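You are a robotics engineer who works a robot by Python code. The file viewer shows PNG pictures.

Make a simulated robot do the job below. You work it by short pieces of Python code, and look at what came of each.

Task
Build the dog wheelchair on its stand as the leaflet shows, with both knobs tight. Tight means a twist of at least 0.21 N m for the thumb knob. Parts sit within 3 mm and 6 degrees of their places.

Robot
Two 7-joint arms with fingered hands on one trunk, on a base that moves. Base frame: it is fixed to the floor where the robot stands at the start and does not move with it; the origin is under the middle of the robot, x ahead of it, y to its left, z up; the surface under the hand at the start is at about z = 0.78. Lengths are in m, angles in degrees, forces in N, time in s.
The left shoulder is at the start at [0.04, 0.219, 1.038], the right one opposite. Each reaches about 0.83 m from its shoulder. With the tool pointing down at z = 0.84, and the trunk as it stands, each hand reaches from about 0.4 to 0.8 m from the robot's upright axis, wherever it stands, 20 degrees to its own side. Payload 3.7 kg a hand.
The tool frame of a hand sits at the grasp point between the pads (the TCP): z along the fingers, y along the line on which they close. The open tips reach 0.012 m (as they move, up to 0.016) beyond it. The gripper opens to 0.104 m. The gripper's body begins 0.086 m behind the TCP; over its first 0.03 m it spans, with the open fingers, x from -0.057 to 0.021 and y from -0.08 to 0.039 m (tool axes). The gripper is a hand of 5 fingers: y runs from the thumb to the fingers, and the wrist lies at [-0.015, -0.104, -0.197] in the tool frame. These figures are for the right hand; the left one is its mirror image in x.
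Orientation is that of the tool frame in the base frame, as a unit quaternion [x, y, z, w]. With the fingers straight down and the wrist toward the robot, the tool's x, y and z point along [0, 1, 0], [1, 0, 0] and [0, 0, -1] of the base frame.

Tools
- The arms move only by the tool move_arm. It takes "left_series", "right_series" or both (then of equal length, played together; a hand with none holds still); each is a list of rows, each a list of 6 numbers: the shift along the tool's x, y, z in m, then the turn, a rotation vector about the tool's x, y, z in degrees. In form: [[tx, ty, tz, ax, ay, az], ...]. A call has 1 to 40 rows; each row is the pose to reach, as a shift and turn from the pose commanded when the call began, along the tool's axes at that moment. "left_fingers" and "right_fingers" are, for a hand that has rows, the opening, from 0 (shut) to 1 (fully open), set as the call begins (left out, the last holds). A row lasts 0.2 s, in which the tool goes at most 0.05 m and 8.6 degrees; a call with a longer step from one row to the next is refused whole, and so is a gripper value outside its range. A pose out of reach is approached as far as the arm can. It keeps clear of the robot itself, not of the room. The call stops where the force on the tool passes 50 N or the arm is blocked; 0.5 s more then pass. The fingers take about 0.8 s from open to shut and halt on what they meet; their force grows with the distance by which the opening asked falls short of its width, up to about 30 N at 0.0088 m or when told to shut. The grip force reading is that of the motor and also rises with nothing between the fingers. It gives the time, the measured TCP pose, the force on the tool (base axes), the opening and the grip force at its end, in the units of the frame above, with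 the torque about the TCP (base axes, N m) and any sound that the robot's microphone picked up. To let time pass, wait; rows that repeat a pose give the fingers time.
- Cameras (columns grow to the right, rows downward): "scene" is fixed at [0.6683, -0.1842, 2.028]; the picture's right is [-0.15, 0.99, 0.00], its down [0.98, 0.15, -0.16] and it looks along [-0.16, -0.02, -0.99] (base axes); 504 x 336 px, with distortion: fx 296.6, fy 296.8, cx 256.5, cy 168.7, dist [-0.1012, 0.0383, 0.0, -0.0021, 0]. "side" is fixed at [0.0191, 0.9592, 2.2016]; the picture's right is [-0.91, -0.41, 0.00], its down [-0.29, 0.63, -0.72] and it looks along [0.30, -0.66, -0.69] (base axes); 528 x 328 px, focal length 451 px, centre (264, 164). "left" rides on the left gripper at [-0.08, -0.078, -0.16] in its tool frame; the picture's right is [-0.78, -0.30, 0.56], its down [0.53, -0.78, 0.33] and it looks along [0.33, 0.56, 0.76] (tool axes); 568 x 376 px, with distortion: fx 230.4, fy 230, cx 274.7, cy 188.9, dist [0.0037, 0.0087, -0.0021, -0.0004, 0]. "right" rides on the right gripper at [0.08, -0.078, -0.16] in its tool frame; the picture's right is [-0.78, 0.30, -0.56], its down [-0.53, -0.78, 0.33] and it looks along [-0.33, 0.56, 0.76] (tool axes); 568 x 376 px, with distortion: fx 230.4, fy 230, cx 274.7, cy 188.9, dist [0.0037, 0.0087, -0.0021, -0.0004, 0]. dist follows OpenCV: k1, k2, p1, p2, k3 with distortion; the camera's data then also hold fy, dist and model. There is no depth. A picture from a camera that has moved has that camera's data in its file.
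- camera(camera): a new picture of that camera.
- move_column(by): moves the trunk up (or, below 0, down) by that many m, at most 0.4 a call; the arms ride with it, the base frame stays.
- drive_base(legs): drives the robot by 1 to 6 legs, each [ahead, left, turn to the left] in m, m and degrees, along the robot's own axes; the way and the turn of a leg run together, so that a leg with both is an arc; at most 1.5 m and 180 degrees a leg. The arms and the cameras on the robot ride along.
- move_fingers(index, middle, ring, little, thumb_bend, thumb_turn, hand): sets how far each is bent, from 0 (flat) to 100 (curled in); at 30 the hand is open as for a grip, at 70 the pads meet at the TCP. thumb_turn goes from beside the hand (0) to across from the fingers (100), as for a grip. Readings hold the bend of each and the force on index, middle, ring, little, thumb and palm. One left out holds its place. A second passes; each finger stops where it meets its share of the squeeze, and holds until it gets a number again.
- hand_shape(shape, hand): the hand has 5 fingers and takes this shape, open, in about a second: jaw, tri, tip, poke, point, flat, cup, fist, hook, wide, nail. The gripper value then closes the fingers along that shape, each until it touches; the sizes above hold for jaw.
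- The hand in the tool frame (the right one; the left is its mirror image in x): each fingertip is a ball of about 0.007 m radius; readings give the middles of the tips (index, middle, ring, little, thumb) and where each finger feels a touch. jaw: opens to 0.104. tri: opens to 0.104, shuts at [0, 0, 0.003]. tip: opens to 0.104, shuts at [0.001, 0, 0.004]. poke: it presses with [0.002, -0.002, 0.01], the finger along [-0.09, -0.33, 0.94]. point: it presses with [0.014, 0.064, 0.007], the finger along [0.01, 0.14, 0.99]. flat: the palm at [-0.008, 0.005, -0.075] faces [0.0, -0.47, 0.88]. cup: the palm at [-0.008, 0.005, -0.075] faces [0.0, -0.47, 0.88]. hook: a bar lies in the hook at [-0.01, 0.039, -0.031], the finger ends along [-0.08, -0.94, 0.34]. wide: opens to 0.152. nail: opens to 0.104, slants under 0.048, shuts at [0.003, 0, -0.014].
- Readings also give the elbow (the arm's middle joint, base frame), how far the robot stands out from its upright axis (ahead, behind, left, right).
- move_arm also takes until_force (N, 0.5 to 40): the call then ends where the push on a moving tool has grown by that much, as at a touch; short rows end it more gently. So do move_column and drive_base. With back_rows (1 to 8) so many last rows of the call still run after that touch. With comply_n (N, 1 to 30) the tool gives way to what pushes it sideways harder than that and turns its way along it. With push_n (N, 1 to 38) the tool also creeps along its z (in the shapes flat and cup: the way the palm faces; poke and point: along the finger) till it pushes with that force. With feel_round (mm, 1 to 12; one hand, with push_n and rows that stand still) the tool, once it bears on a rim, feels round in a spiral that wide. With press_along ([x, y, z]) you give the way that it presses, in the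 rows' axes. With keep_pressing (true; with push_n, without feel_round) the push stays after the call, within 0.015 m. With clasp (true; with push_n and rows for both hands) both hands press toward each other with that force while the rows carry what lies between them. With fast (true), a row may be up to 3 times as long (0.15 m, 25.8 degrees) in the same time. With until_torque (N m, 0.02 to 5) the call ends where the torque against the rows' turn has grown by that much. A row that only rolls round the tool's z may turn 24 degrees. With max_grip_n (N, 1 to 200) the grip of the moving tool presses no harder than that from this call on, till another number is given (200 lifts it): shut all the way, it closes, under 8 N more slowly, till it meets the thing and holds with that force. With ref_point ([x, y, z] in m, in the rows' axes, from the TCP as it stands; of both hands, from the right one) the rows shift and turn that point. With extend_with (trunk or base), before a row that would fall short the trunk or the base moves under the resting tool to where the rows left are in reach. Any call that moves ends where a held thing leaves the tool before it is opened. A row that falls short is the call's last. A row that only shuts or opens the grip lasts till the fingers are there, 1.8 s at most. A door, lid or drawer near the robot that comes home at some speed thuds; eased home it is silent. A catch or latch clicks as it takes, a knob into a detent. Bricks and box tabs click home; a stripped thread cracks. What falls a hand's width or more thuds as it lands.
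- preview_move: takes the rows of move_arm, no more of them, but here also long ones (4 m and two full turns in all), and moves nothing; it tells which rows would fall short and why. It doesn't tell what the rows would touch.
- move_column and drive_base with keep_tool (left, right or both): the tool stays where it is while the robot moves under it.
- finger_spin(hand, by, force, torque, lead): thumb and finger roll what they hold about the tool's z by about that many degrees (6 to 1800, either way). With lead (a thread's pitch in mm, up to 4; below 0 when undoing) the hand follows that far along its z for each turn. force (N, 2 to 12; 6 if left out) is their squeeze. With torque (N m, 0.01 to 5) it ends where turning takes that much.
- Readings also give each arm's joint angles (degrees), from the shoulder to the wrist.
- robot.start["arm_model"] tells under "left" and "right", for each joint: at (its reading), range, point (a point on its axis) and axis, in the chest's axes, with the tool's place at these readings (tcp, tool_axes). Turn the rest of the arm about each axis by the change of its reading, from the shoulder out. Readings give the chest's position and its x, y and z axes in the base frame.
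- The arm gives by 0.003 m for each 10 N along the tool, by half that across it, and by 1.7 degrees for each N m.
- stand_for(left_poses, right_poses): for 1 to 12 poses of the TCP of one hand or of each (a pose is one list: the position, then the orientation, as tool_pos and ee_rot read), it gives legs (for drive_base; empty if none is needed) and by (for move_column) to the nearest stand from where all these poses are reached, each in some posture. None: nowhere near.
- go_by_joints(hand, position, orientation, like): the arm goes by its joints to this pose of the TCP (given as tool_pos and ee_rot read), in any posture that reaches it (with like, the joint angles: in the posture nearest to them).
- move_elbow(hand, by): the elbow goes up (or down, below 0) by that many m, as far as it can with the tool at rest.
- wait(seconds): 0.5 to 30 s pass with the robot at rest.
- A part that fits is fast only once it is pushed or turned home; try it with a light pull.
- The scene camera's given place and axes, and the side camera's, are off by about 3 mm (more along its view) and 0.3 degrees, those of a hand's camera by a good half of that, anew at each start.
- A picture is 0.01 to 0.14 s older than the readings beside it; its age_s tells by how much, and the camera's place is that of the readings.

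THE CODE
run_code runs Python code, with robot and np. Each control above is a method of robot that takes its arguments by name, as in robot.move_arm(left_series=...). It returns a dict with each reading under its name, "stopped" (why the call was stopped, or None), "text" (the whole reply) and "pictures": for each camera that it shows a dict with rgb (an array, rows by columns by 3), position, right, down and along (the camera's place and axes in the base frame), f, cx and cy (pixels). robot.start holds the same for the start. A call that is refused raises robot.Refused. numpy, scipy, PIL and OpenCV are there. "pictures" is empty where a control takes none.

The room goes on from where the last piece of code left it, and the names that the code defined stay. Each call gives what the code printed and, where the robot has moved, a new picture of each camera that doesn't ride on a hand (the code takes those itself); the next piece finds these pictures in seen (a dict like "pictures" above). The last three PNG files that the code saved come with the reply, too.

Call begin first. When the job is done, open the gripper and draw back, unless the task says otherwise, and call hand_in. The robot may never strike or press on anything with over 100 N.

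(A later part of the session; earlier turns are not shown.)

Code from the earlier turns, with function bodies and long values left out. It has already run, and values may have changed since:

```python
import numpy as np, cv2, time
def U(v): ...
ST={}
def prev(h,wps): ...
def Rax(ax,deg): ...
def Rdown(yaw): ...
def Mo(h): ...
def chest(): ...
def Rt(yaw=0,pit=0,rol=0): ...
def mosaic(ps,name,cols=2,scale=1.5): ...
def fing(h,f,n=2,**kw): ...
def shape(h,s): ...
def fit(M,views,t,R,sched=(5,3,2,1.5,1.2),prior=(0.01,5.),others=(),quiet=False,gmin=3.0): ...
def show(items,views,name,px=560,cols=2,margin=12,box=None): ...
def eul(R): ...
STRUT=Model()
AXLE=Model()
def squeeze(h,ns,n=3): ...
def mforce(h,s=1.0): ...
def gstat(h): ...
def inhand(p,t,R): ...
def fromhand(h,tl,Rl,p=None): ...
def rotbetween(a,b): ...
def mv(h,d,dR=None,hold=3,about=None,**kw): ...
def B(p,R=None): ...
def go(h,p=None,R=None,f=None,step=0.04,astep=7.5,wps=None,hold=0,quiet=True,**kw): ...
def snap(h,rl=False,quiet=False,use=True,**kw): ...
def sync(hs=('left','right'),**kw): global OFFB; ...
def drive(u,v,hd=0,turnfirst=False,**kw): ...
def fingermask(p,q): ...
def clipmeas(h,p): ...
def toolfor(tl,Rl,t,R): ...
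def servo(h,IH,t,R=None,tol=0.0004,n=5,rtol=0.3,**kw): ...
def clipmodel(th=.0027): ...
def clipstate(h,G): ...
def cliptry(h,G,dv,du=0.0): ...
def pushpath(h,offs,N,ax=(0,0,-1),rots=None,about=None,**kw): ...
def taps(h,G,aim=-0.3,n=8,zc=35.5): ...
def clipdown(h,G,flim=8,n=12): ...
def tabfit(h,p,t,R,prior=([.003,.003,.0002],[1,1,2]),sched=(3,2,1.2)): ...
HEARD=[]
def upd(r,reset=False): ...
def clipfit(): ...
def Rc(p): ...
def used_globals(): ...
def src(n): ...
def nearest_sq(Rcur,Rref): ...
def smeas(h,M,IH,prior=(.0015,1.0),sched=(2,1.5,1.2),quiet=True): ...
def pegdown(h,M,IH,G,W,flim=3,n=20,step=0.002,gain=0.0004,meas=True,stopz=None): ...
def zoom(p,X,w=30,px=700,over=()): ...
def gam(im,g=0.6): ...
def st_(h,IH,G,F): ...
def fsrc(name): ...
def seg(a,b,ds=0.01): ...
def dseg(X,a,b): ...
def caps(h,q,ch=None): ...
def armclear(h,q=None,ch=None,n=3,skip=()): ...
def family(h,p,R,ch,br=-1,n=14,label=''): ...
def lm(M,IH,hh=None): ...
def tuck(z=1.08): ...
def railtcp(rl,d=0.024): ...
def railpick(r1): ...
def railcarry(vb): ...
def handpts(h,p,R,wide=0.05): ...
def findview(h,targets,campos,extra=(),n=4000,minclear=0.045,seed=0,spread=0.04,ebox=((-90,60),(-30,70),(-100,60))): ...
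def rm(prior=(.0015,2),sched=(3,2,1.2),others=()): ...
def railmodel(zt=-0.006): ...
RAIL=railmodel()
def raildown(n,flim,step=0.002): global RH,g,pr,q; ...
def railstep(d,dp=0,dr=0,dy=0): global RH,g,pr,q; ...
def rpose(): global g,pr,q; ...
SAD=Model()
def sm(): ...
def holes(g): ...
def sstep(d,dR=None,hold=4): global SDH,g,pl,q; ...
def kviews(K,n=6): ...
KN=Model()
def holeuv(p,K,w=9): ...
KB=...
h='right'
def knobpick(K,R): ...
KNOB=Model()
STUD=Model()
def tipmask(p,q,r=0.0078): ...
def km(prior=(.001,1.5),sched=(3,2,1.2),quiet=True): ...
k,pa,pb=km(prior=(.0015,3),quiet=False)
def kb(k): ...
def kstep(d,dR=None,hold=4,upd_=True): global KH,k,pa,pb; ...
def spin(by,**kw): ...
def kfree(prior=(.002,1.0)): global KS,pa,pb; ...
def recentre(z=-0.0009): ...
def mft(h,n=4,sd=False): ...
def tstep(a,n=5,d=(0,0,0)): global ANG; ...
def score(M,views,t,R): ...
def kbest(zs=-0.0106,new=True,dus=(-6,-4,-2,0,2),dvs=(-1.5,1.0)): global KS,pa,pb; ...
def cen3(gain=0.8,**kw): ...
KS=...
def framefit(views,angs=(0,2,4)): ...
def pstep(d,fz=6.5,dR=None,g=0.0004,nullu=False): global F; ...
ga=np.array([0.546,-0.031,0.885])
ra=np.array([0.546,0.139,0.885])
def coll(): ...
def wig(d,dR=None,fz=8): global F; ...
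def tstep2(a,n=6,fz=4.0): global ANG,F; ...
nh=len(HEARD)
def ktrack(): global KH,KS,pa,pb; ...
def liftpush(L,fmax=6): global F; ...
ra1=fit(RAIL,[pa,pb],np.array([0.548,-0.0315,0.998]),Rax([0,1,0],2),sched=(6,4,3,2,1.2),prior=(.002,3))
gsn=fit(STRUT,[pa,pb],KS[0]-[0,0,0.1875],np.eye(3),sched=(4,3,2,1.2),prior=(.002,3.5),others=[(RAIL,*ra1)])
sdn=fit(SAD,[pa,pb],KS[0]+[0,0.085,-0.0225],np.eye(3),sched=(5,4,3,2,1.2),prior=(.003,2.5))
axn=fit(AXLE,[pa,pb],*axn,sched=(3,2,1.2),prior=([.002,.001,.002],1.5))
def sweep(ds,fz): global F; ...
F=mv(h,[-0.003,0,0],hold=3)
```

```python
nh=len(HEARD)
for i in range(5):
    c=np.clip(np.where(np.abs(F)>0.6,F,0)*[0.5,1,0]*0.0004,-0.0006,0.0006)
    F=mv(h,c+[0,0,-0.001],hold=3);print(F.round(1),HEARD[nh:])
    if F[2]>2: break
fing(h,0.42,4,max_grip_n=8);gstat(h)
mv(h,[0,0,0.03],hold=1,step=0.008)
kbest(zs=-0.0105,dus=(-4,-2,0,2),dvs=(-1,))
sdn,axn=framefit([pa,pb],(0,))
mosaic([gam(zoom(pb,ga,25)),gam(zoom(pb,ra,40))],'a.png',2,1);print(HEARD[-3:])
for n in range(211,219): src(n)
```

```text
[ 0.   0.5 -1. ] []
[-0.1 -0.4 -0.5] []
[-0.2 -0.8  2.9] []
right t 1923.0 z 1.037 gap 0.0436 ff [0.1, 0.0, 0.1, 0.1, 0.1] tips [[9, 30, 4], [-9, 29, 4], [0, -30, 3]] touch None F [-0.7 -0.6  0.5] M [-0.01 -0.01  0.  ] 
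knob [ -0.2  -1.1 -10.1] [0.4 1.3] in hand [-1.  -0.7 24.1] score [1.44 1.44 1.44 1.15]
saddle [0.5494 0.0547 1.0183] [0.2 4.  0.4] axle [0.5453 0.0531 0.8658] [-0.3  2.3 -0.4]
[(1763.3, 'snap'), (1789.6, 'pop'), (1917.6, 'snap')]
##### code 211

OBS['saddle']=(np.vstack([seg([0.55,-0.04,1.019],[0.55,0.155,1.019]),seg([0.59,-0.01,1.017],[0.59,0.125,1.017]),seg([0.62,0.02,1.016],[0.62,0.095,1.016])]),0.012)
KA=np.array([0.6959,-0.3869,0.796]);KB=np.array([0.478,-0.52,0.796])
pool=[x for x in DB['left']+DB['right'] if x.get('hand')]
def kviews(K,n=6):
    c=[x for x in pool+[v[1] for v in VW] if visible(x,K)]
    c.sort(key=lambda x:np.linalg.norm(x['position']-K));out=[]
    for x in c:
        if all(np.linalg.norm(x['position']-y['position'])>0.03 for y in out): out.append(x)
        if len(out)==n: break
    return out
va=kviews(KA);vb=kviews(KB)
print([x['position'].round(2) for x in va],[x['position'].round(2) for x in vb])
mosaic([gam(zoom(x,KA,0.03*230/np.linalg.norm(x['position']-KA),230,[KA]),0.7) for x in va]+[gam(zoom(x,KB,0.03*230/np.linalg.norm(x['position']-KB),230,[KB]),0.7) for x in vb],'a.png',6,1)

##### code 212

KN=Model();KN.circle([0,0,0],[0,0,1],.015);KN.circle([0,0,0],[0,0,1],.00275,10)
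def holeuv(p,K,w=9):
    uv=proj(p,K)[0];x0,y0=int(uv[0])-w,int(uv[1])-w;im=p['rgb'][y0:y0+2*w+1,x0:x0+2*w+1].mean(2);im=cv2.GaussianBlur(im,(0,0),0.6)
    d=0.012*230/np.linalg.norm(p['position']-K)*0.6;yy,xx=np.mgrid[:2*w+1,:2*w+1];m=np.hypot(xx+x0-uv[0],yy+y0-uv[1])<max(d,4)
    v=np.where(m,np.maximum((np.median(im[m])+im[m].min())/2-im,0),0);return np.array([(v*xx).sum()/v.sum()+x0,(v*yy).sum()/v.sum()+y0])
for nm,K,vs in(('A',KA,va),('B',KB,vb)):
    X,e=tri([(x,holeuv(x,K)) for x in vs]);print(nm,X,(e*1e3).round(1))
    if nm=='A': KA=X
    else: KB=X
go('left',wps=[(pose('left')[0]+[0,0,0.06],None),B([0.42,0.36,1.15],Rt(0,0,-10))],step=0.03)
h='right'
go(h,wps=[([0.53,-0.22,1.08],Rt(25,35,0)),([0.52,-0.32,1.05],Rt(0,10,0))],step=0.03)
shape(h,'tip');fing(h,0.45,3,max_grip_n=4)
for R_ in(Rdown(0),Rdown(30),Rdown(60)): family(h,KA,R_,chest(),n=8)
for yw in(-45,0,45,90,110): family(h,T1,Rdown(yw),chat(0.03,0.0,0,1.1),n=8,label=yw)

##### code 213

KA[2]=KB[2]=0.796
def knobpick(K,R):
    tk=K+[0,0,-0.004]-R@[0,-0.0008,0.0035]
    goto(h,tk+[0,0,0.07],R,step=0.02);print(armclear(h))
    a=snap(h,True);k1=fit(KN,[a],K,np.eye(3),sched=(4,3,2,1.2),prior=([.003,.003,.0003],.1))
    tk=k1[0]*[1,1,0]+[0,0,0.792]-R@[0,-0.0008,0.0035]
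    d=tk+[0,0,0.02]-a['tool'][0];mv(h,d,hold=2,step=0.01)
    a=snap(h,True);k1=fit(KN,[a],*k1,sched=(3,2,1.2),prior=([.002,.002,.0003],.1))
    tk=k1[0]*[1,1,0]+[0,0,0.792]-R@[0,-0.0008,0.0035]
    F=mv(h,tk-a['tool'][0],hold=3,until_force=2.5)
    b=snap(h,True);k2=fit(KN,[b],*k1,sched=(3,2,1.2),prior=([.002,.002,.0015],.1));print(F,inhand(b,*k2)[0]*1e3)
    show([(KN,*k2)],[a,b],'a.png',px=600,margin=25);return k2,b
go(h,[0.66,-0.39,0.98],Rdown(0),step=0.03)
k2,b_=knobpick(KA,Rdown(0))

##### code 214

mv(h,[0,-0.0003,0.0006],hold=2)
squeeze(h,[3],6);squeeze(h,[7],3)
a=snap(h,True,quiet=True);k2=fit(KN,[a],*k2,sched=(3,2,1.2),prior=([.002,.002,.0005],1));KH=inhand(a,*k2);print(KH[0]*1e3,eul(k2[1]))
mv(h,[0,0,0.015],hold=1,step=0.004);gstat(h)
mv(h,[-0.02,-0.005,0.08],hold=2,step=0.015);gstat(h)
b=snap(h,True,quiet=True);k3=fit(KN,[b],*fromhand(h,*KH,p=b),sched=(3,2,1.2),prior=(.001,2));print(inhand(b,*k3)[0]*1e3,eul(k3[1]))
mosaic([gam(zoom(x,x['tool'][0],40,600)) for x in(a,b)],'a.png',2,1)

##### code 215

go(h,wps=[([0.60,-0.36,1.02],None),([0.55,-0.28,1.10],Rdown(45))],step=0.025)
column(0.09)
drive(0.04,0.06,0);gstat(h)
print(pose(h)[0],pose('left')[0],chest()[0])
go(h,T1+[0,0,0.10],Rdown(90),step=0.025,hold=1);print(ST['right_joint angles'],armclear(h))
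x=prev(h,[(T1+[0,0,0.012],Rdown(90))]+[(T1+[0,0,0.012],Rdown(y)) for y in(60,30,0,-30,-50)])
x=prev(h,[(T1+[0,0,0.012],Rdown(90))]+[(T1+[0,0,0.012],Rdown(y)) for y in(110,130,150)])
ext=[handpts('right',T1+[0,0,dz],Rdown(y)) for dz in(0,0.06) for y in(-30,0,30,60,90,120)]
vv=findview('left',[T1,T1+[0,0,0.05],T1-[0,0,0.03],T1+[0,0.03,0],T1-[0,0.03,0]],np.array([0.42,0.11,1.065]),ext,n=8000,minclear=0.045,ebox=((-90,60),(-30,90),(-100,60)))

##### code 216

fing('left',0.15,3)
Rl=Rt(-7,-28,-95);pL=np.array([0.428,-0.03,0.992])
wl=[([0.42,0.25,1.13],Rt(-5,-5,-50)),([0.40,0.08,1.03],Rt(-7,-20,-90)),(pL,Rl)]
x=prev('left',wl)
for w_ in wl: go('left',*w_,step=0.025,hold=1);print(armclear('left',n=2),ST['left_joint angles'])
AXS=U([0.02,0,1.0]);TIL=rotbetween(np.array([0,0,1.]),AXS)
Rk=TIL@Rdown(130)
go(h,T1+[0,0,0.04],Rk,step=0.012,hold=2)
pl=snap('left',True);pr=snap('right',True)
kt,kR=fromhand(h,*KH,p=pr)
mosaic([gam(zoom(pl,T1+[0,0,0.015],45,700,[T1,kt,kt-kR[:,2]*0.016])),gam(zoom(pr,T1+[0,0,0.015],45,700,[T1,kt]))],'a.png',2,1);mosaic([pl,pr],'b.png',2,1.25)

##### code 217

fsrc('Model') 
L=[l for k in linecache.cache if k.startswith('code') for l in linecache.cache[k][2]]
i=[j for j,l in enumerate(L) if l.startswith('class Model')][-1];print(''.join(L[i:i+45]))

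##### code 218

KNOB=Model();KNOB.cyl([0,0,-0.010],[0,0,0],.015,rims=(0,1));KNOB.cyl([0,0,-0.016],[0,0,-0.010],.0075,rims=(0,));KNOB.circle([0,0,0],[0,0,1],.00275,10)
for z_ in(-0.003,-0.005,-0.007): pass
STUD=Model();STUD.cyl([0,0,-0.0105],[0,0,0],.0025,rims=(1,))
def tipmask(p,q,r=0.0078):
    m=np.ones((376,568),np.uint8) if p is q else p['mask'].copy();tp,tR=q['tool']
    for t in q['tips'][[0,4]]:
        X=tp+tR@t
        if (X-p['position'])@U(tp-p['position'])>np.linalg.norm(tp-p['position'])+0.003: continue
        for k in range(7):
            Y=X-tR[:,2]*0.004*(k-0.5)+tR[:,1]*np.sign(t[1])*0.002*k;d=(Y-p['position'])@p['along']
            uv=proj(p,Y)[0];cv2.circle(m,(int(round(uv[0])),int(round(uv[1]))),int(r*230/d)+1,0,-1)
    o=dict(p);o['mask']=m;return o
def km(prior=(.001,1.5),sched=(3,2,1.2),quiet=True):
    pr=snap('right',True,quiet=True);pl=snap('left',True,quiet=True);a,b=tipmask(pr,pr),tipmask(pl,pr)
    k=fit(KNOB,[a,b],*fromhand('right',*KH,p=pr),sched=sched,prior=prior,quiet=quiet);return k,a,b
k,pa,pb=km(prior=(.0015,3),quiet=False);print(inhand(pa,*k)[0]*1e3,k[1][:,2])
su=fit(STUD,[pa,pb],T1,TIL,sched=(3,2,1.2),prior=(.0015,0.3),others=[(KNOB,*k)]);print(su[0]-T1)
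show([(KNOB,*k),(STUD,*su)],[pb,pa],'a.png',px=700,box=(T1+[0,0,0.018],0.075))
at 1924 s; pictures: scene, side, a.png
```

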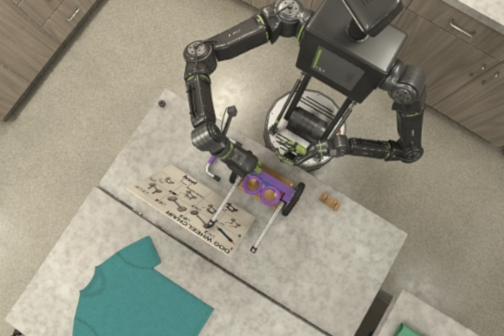

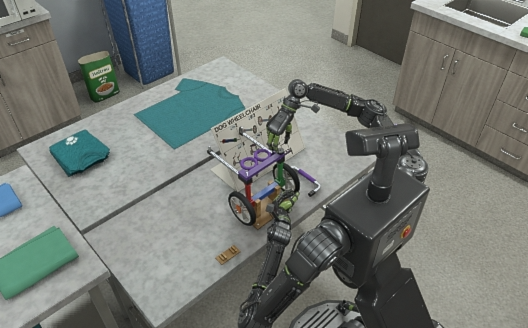

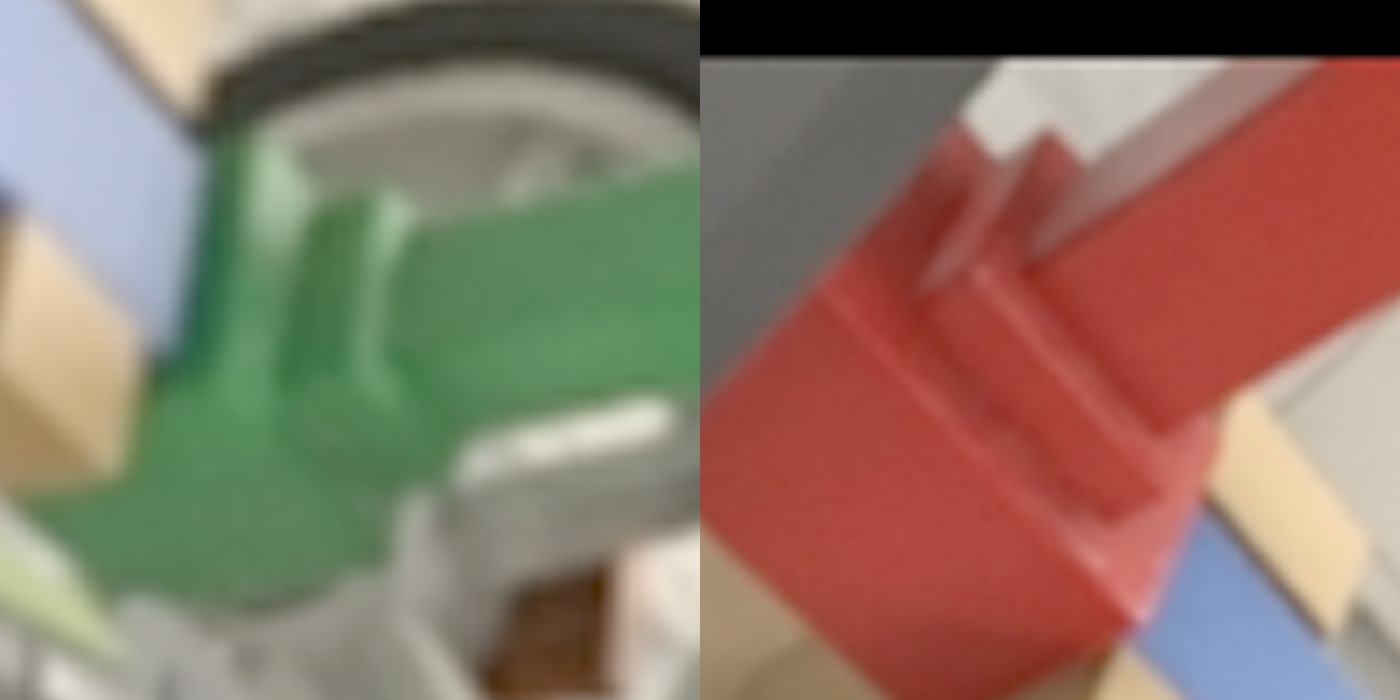

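```python
go('left',[0.40,0.08,1.03],Rt(-7,-20,-90),step=0.025);print(armclear('left',n=2))
go('left',[0.42,0.25,1.13],Rt(-5,-5,-50),step=0.025);print(armclear('left',n=2))
go('left',*B([0.40,0.34,1.17],Rt(0,0,-10)),step=0.03)
h='right'
go(h,[0.55,-0.05,1.13],Rdown(85),step=0.025)
go(h,[0.52,-0.30,1.10],Rdown(30),step=0.03)
shape(h,'tip');fing(h,0.45,3,max_grip_n=4)
x=prev(h,[(KB+[0,0,0.18],Rdown(0)),(KB+[0,0,-0.002],Rdown(0))]);print(KB)
family(h,KB,Rdown(0),chest(),n=8)
```

```text
[(129, 'hand', 'wheelL'), (141, 'hand', 'saddle')]
[(277, 'hand', 'red'), (281, 'hand', 'saddle')]
every row is in reach
right fingertips at the last pose, as now bent (base frame): [[0.265, -0.679, 0.789], [0.23, -0.674, 0.84], [0.221, -0.688, 0.849], [0.216, -0.698, 0.855], [0.209, -0.656, 0.79]]
[ 0.4781 -0.5246  0.796 ]
 right
     (np.float64(0.93), 28, [28, 23, 53, 73, 22, -86, -55], (120, 'hand', 'table'))
     (np.float64(0.97), 51, [5, 49, 19, 73, 61, -64, -29], (120, 'hand', 'table'))
     (np.float64(1.05), 32, [67, 14, 100, 73, -32, -82, -97], (120, 'hand', 'table'))
at 1938 s; pictures: scene, side
```

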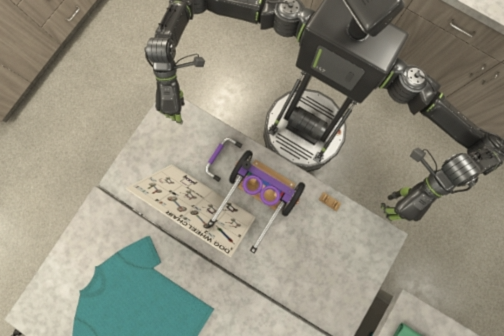

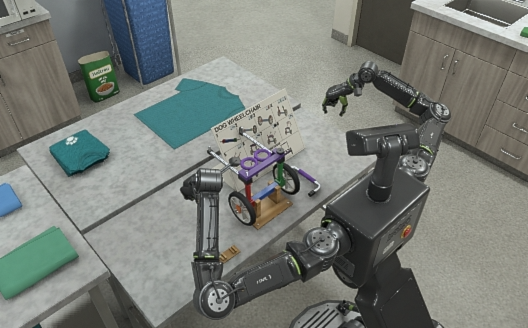

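```python
go(h,KB+[0,0.02,0.18],Rdown(0),step=0.03);print(ST['right_joint angles'],armclear(h))
k2,b_=knobpick(KB,Rdown(0))
```

```text
[76.6, 93.2, -77.1, 88.5, 94.5, -52.8, -6.2] [(303, 'hand', 'table'), (307, 'wrist', 'table'), (331, 'cam', 'table')]
right at [ 0.4788 -0.5247  0.8651] err [-0.1 -0.1 -0.4] [-0.2 -0.   0. ] F [ 0.1 -1.1 -0.1] gap 0.0453 q [65, 89, -86, 80, 102, -34, -15]
[(191, 'hand', 'table'), (196, 'wrist', 'table'), (219, 'cam', 'table')]
reloc: few 0
fit n 33 med 0.09 inl 0.94 t [ 0.4779 -0.5258  0.796 ] d [-0.26 -1.28  0.02  0.   -0.    0.  ] sd [0.17 0.17 0.3  0.1  0.1  0.1 ]
reloc: few 0
fit n 29 med 0.13 inl 0.83 t [ 0.4775 -0.5245  0.796 ] d [-0.34  1.35 -0.01 -0.    0.    0.  ] sd [0.2  0.2  0.29 0.1  0.1  0.1 ]
reloc: few 0
fit n 22 med 0.16 inl 0.77 t [ 0.4761 -0.5249  0.7961] d [-1.38 -0.41  0.12 -0.    0.    0.  ] sd [0.64 0.57 1.12 0.1  0.1  0.1 ]
[ 0.2177 -0.0285 -0.28  ] [-0.4981  0.0145 -0.4043]
at 1947 s; pictures: scene, side, a.png
```

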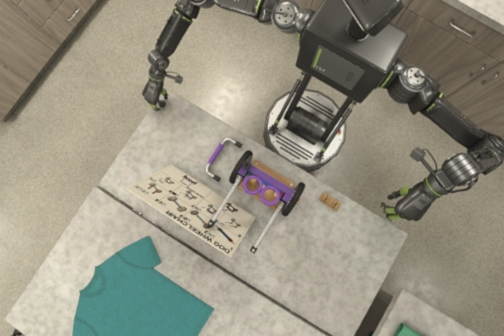

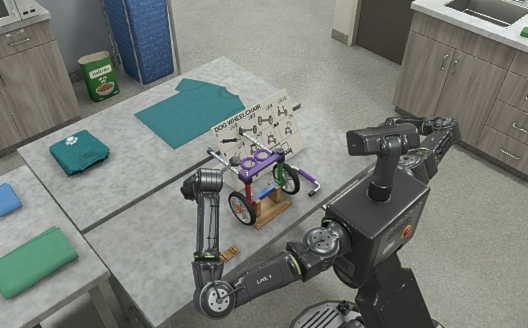

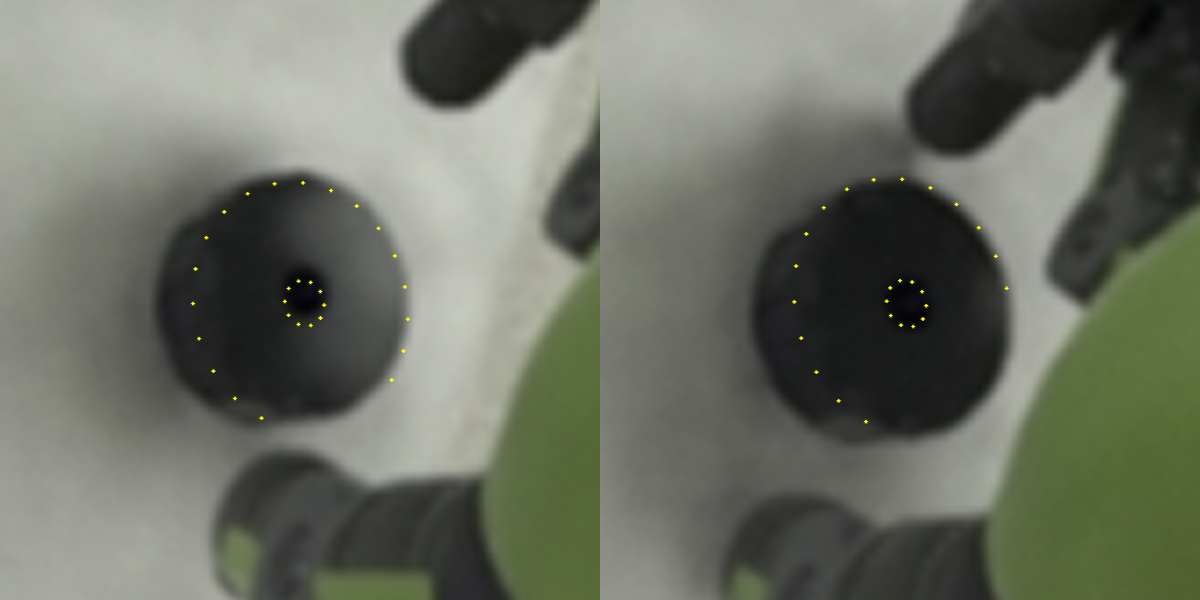

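```python
mv(h,[0.0003,0,0.0],hold=2)
squeeze(h,[3],6);squeeze(h,[7],3)
a=snap(h,False,quiet=True);k2=fit(KN,[a],*k2,sched=(3,2,1.2),prior=([.002,.002,.0005],1));KH=inhand(a,*k2);print(KH[0]*1e3,eul(k2[1]))
mv(h,[0,0,0.015],hold=1,step=0.004);gstat(h)
mv(h,[0.02,0.05,0.08],hold=2,step=0.015);gstat(h)
b=snap(h,False,quiet=True);k3=fit(KN,[b],*fromhand(h,*KH,p=b),sched=(3,2,1.2),prior=(.001,2));print(inhand(b,*k3)[0]*1e3,eul(k3[1]))
mosaic([gam(zoom(x,x['tool'][0],40,600)) for x in(a,b)],'a.png',2,1)
```

```text
right t 1950.0 z 0.7957 gap 0.0227 ff [2.9, 0.0, 0.1, 0.1, 3.1] tips [[0, 17, 5], [-9, -4, -52], [0, -23, 3]] touch [[0.6, 12.4, 3.8], [-0.1, -17.9, 3.0]] F [-1.3 -0.6 -0.7] M [-0.03  0.01  0.01] 
right t 1950.8 z 0.7957 gap 0.022 ff [7.3, 0.0, 0.0, 0.1, 7.3] tips [[0, 17, 5], [-8, -3, -58], [0, -22, 3]] touch [[0.4, 12.9, 4.2], [0.8, -15.8, 3.1]] F [-0.7 -0.1 -0.1] M [ 0.03 -0.04  0.01] 
fit n 16 med 0.31 inl 0.62 t [ 0.4765 -0.5261  0.7962] d [ 0.31 -1.15  0.08 -0.05  0.04  0.  ] sd [0.36 0.3  0.49 0.95 0.96 1.  ]
[ 0.0687 -2.0698 -1.6854] [ 0.    0.04 -0.06]
right t 1951.9 z 0.8104 gap 0.022 ff [7.3, 0.1, 0.1, 0.0, 7.3] tips [[0, 17, 5], [-8, -3, -58], [0, -22, 3]] touch [[-0.2, 13.0, 4.2], [-0.4, -16.1, 3.0]] F [ 0.3 -0.4  0.1] M [-0.03  0.01  0.  ] 
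right t 1954.0 z 0.8912 gap 0.022 ff [7.2, 0.1, 0.0, 0.0, 7.3] tips [[0, 17, 5], [-8, -3, -58], [0, -22, 3]] touch [[-0.1, 12.9, 4.2], [-0.2, -15.8, 2.8]] F [-0.5 -0.7  0.3] M [ 0.01  0.02 -0.01] 
fit n 17 med 0.37 inl 0.59 t [ 0.4977 -0.4772  0.8937] d [-0.1   0.01 -0.02  0.07  0.27 -0.  ] sd [0.44 0.44 0.82 1.64 1.65 2.  ]
[ 0.0749 -2.1736 -1.6679] [0.04 0.17 0.06]
at 1954 s; pictures: scene, side, a.png
```

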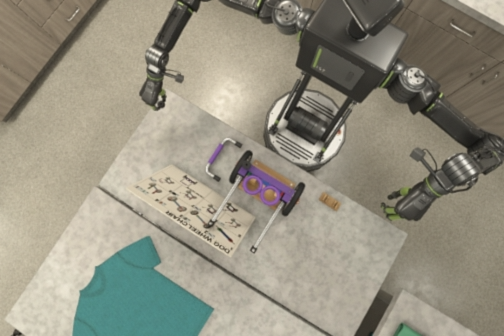

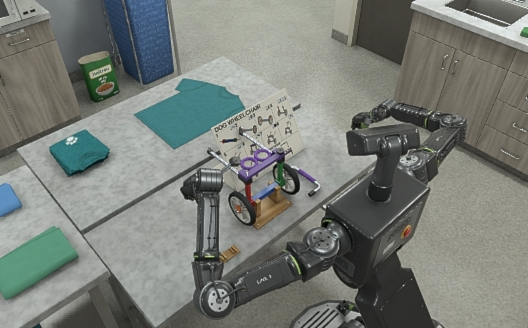

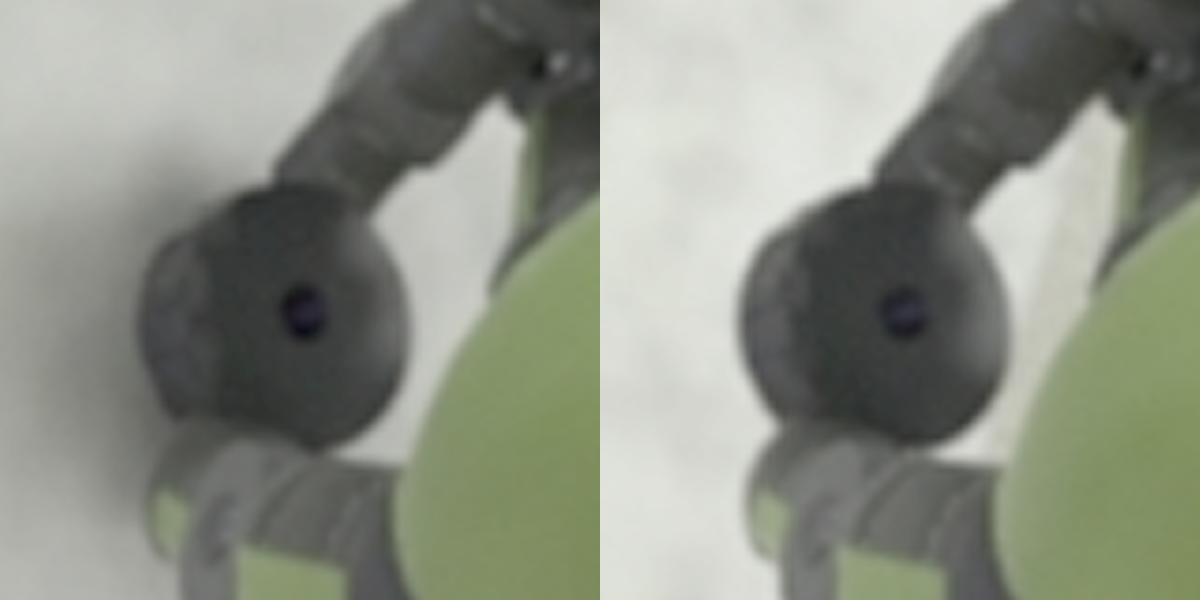

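```python
go(h,wps=[([0.50,-0.42,1.02],None),([0.52,-0.28,1.13],Rdown(45))],step=0.025)
go(h,[0.53,-0.12,1.15],Rdown(80),step=0.025);gstat(h)
go('left',*B([0.38,0.24,1.16],Rt(-5,-5,-40)),step=0.03)
drive(0.04,0.228,0);sync();gstat(h)
T2=np.array([0.5497,0.1385,1.036])
go(h,T2+[0,0,0.09],Rdown(100),step=0.025,hold=1);print(ST['right_joint angles'],armclear(h))
Rl=Rt(-7,-28,-95);pL=np.array([0.428,-0.03+0.166,0.992])
wl=[([0.42,0.25+0.166,1.13],Rt(-5,-5,-50)),([0.40,0.08+0.166,1.03],Rt(-7,-20,-90)),(pL,Rl)]
x=prev('left',wl)
for w_ in wl: go('left',*w_,step=0.025,hold=1);print(armclear('left',n=2),ST['left_joint angles'])
AXS=U([0.02,0,1.0]);TIL=rotbetween(np.array([0,0,1.]),AXS)
Rk=TIL@Rdown(130)
go(h,T2+[0,0,0.04],Rk,step=0.012,hold=2)
k,pa,pb=km(prior=(.0015,3),quiet=False);print(inhand(pa,*k)[0]*1e3,k[1][:,2])
su=fit(STUD,[pa,pb],T2,TIL,sched=(4,3,2,1.2),prior=(.002,0.3),others=[(KNOB,*k)]);print(su[0]-T2)
show([(KNOB,*k),(STUD,*su)],[pb,pa],'a.png',px=700,box=(T2+[0,0,0.018],0.075))
```

```text
right t 1959.8 z 1.1492 gap 0.022 ff [7.2, 0.0, 0.0, 0.0, 7.2] tips [[0, 17, 5], [-8, -3, -58], [0, -22, 3]] touch [[-0.2, 12.8, 3.9], [1.1, -15.6, 3.2]] F [ 0.7 -0.1 -1.1] M [-0.05 -0.01  0.  ] 
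base [ 0.0383  0.2233 -0.7   ] 
reloc left n 24 med 0.14 dx [ 0.51  0.91  0.54  0.01 -0.01  0.02]
reloc right n 43 med 0.15 dx [ 2.02  0.45 -0.79 -0.02 -0.01 -0.05]
OFFB [ 0.4 -0.2  0.3]
right t 1963.6 z 1.148 gap 0.0216 ff [7.0, 0.0, 0.0, 0.0, 7.0] tips [[0, 17, 5], [-8, -2, -59], [0, -22, 3]] touch [[0.4, 11.9, 3.7], [0.5, -16.7, 2.3]] F [0.4 0.3 0. ] M [-0.05  0.01  0.01] 
[93.4, 26.0, -64.2, 68.1, 113.6, -94.7, -51.0] [(171, 'fore', 'green'), (185, 'upper', 'green'), (186, 'fore', 'saddle')]
every row is in reach
left fingertips at the last pose, as now bent (base frame): [[0.461, -0.051, 0.993], [0.453, -0.048, 0.977], [0.456, 0.017, 0.969], [0.453, 0.024, 0.959], [0.434, -0.035, 0.999]]
[(395, 'hand', 'table'), (399, 'wrist', 'table')] [82.5, 87.3, -63.8, 128.2, 112.0, -50.2, 54.9]
[(215, 'hand', 'table'), (222, 'wrist', 'table')] [39.1, 62.5, -62.7, 136.0, 35.8, -15.0, 132.2]
[(118, 'hand', 'wheelL'), (142, 'wrist', 'wheelL')] [33.9, 34.9, -61.0, 124.8, 26.9, -30.5, 136.6]
fit n 75 med 0.22 inl 0.83 t [0.5492 0.1376 1.0769] d [ 0.28  0.98 -1.71  1.44  0.02 -0.02] sd [0.11 0.14 0.08 0.53 0.49 3.  ]
[-0.7984 -1.526   0.0217] [ 0.0284 -0.0216  0.9993]
fit n 26 med 0.3 inl 0.58 t [0.5505 0.1392 1.0374] d [ 0.77  0.75  1.43  0.   -0.01 -0.  ] sd [0.23 0.23 0.17 0.3  0.3  0.3 ]
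[0.0008 0.0007 0.0014]
at 1973 s; pictures: scene, side, a.png
```

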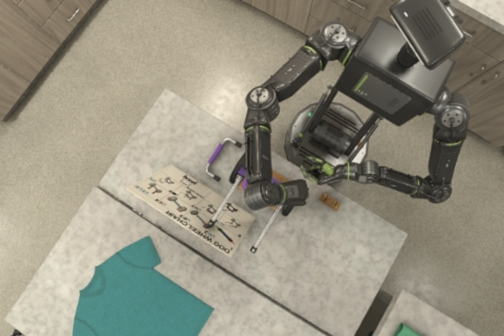

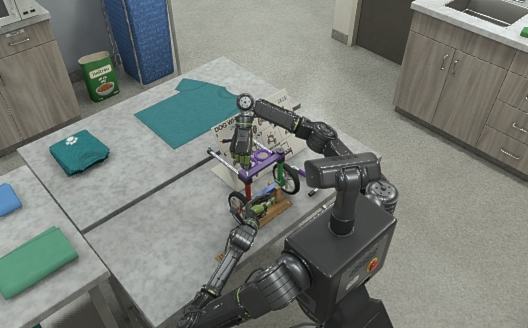

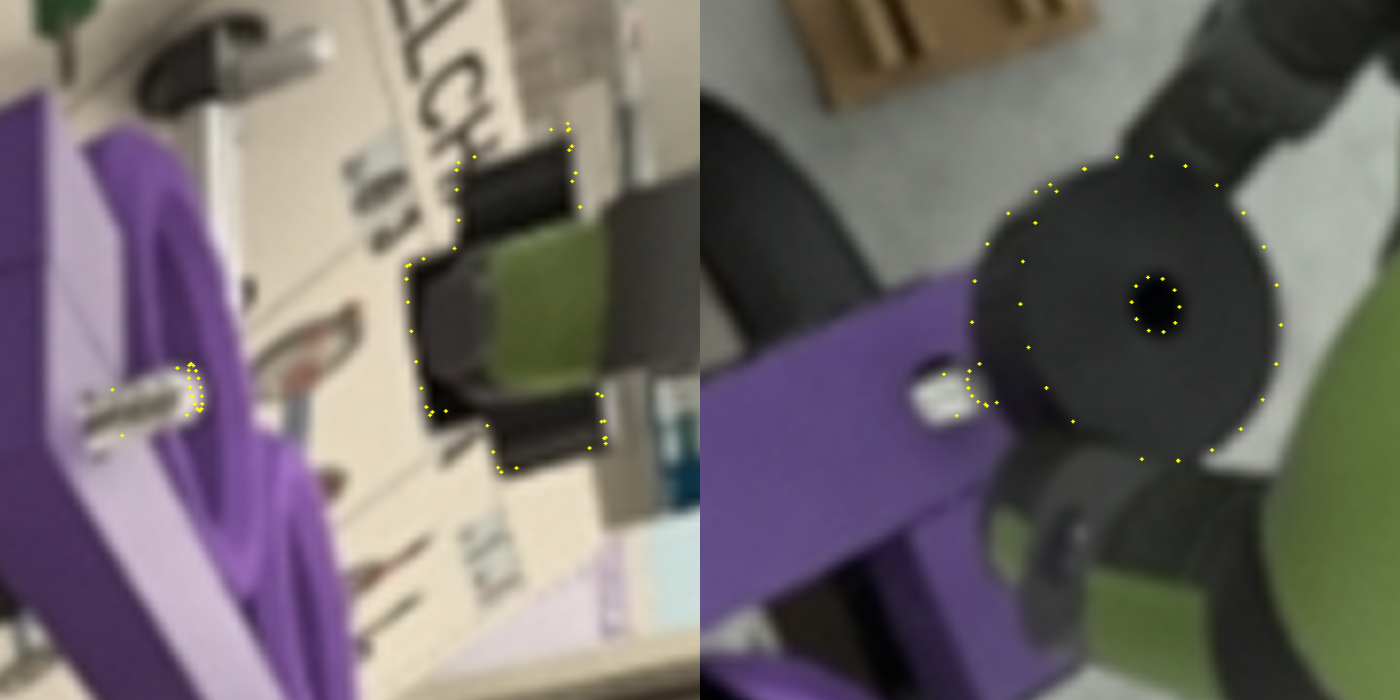

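```python
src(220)
KH=inhand(pa,*k);n0=len(HEARD)
TS=np.array([0.5505,0.1392,1.0368])
W=mforce(h,0.6)
F=kstep(TS+[0,0,0.008]-kb(k),rotbetween(k[1][:,2],AXS),hold=2)
su=fit(STUD,[pa,pb],TS,TIL,sched=(2,1.2),prior=(.001,0.3),others=[(KNOB,*k)]);print(su[0]-TS)
for i in range(6):
    e=kb(k)-TS
    if np.linalg.norm(e[:2])<0.0004 and e[2]<0.0035: break
    F=kstep(-e*[0.65,0.65,0]+[0,0,np.clip(0.0025-e[2],-0.003,0.001)],hold=2)
su=fit(STUD,[pa,pb],TS,TIL,sched=(2,1.2),prior=(.001,0.3),others=[(KNOB,*k)]);print(su[0]-TS)
show([(KNOB,*k),(STUD,TS,TIL)],[pb,pa],'a.png',px=700,box=(TS+[0,0,0.005],0.05))
```

```text
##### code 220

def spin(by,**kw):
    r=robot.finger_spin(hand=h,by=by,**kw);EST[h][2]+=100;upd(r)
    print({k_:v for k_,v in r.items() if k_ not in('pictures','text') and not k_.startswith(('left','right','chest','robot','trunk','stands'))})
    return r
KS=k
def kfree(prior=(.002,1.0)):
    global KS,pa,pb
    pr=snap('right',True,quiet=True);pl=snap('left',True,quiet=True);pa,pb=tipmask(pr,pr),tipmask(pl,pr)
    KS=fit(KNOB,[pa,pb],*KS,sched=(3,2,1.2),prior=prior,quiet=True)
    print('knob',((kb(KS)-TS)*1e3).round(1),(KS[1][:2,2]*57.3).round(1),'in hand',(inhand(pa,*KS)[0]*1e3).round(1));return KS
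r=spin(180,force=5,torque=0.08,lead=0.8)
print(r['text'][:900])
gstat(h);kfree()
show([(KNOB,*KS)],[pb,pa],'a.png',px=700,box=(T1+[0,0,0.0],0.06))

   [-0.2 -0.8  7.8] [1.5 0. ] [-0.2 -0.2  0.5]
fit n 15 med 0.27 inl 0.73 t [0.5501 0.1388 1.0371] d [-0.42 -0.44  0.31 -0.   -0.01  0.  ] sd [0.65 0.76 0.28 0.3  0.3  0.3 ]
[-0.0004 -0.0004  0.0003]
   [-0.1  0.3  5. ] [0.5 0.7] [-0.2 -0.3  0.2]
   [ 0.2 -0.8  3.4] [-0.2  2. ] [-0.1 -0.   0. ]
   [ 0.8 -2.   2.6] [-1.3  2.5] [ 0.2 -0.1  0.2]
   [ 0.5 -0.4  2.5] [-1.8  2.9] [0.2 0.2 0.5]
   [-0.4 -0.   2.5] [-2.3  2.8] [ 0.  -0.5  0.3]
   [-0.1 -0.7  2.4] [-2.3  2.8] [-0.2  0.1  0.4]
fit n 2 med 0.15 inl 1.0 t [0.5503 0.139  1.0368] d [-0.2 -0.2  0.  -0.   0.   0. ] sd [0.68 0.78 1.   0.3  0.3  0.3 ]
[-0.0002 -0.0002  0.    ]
at 1979 s; pictures: scene, side, a.png
```

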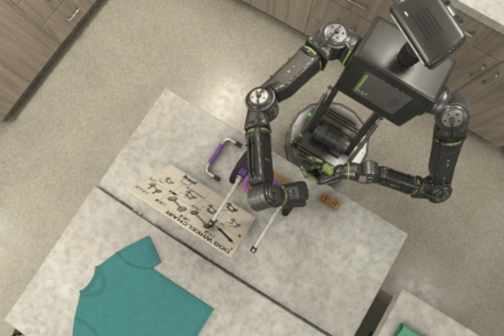

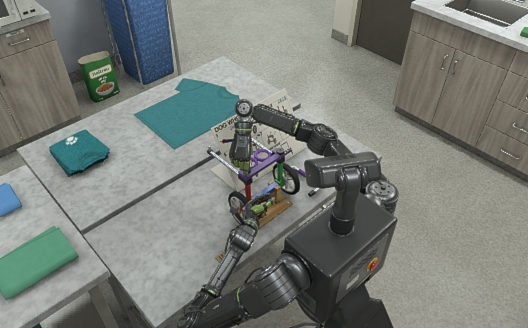

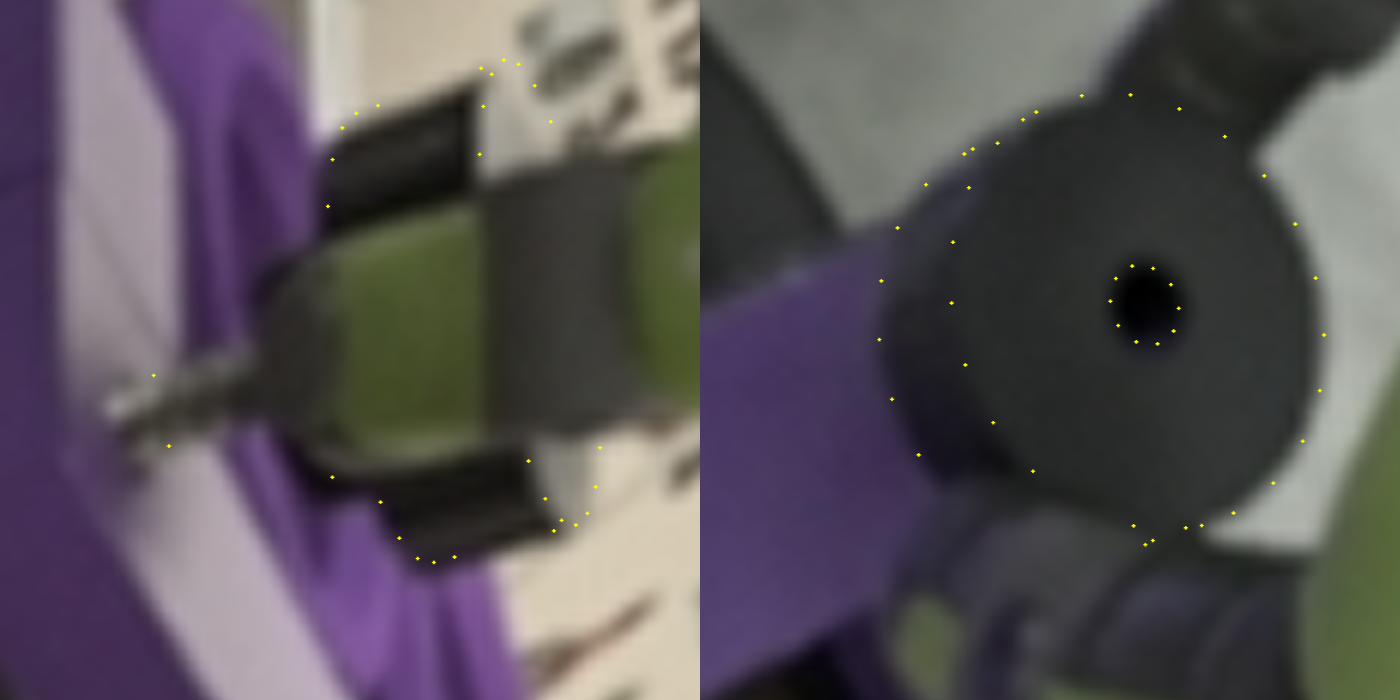

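```python
def kfix():
    global k,pa,pb,KH
    pr=snap('right',True,quiet=True);pl=snap('left',True,quiet=True);pa,pb=tipmask(pr,pr),tipmask(pl,pr)
    t_,R_=fromhand('right',*KH,p=pr);R_=rotbetween(R_[:,2],AXS)@R_
    k=fit(KNOB,[pa,pb],t_,R_,sched=(3,2,1.2),prior=(.001,0.15),quiet=True);KH=inhand(pa,*k)
def kstep2(d,hold=3):
    F=mv(h,d,hold=hold)-W;kfix();print('  ',((kb(k)-TS)*1e3).round(1),(KH[0]*1e3).round(1),F.round(1));return F
TS=np.array([0.5503,0.1390,1.0368])
kfix();print(((kb(k)-TS)*1e3).round(1))
for i in range(5):
    e=kb(k)-TS
    if np.linalg.norm(e[:2])<0.0004 and e[2]<0.0025: break
    F=kstep2(-e*[0.65,0.65,0]+[0,0,np.clip(0.0015-e[2],-0.001,0.001)],hold=2)
for i in range(10):
    e=kb(k)-TS
    F=kstep2(-e*[0.4,0.4,0]+[0,0,-0.001],hold=4)
    if F[2]>1.2 or len(HEARD)>n0: break
show([(KNOB,*k)],[pb,pa],'a.png',px=700,box=(TS+[0,0,0.005],0.06))
```

```text
[-0.7  0.6  1.8]
   [-0.2  0.3  1.6] [-0. -2. -1.] [ 0.2 -0.1  0.2]
   [0.7 0.9 0.1] [-0.3 -1.8 -0.6] [-0.3 -0.1  0.4]
   [-0.4  0.1 -0.7] [-0.  -1.9 -1. ] [-0.1 -0.   0.5]
   [ 0.3  1.  -1.9] [-0.7 -2.2 -1. ] [ 0.2 -0.1  0.2]
   [-0.2 -0.5 -2.7] [ 0.1 -2.5 -1.5] [0.1 0.1 0.6]
   [-0.8  0.3 -3.7] [ 0.3 -2.  -1.3] [-0.2 -0.1  0.4]
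   [ 0.1  0.3 -5.5] [ 0.2 -1.9 -1.2] [-0.1  0.   0.3]
   [-0.4 -0.3 -4.8] [ 0.2 -1.8 -1.1] [-0.2  0.8  0.8]
   [ 0.1  0.  -6.8] [ 0.4 -2.1 -1.4] [-0.3  0.2  0. ]
   [ 0.9  0.2 -7.1] [ 0.  -2.2 -1. ] [-0.4  0.3  0.5]
   [ 0.1  0.3 -7.2] [-0.  -2.  -1.4] [-0.3  0.4  2.6]
at 1991 s; pictures: scene, side, a.png
```

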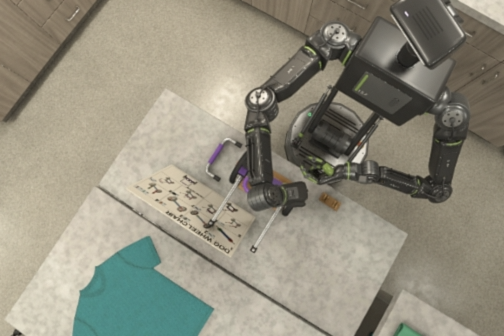

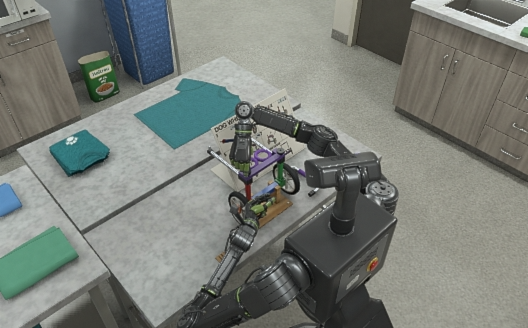

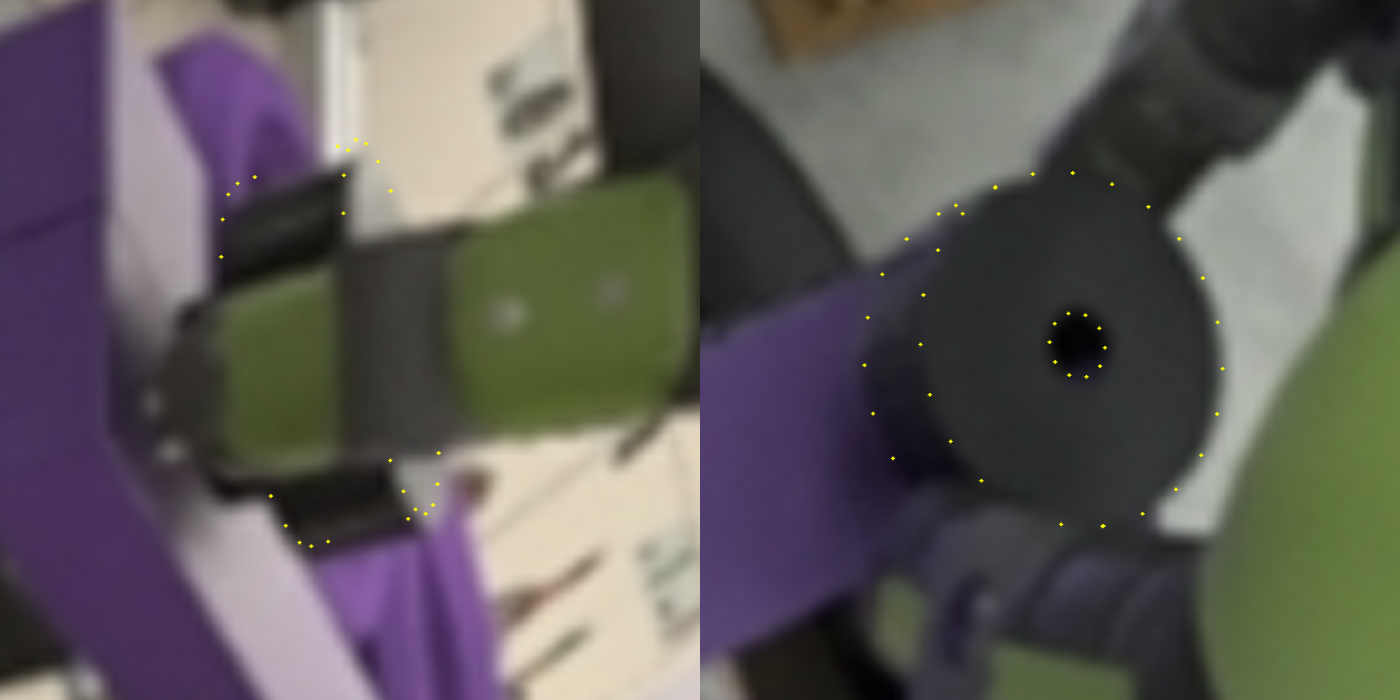

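```python
KS=k;nh=len(HEARD);F=np.array([0,0,2.6]);ANG=0;Ms=[]
for a in(15,15,15):
    Mz,Tm=tstep2(a,n=10,fz=1.5);Ms.append(Mz)
print(np.mean(Ms))
fing(h,0.38,3);kfree()
mv(h,[0,0,0],Rax([0,0,1],40),hold=1,about=KS[0],astep=6)
recentre();recentre()
r=spin(360,force=5,torque=0.07,lead=1.5);gstat(h);kfree();print(HEARD[n0:])
show([(KNOB,*KS)],[pb,pa],'a.png',px=700,box=(TS+[0,0,0.0],0.06))
```

```text
ang 15 F [0.2 0.4 0.9] Mz 0.032 ff [8.  0.1 7.8] tips [[0.3, 16.6], [-7.7, -2.2], [0.1, -21.9]] [] knob [-0.2 -0.1 -7.2] [1.5 0.2] in hand [ 0.  -2.2 -1.7]
ang 30 F [ 0.1 -0.6  1. ] Mz 0.033 ff [7.4 0.1 8.1] tips [[0.3, 16.6], [-7.7, -2.2], [0.1, -21.9]] [] knob [-0.5  0.1 -7. ] [0.6 0.2] in hand [ 0.1 -2.3 -2. ]
ang 45 F [0.2 1.1 1.1] Mz 0.016 ff [8.4 0.  7.4] tips [[0.3, 16.6], [-7.7, -2.2], [0.1, -21.9]] [] knob [-0.7 -0.5 -7. ] [0.3 0.5] in hand [ 0.4 -2.2 -2.3]
0.027000000000000007
knob [ 0.8 -0.7 -7. ] [0.7 0.3] in hand [-1.2 -2.1 -3.4]
knob [ 0.7 -0.2 -6.7] [0.5 0.3] in hand [-1.5 -3.3 -1.5]
knob [ 0.8 -0.1 -6.7] [0.4 0.3] in hand [-0.7  0.3 -1.6]
knob [ 0.8 -0.2 -6.7] [0.3 0.3] in hand [-0.7  0.3 -1.6]
knob [ 1.2  0.1 -6.7] [0.  0.3] in hand [-0.6 -0.  -0.5]
   **  fingers rolled : 358.0
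   **  strokes : 10
{'stopped': None, 't': 2033.3, 'fingers rolled': 358.0, 'strokes': 10}
right t 2033.3 z 1.0457 gap 0.0313 ff [0.1, 0.0, 0.1, 0.0, 0.0] tips [[7, 23, 3], [-8, -3, -49], [-8, -22, 2]] touch None F [-0.  -0.8  0. ] M [0.01 0.04 0.01] 
knob [ 1.4 -0.1 -8.5] [0.4 0.4] in hand [ 0.1 -0.5 -0.5]
[]
at 2033 s; pictures: scene, side, a.png
```

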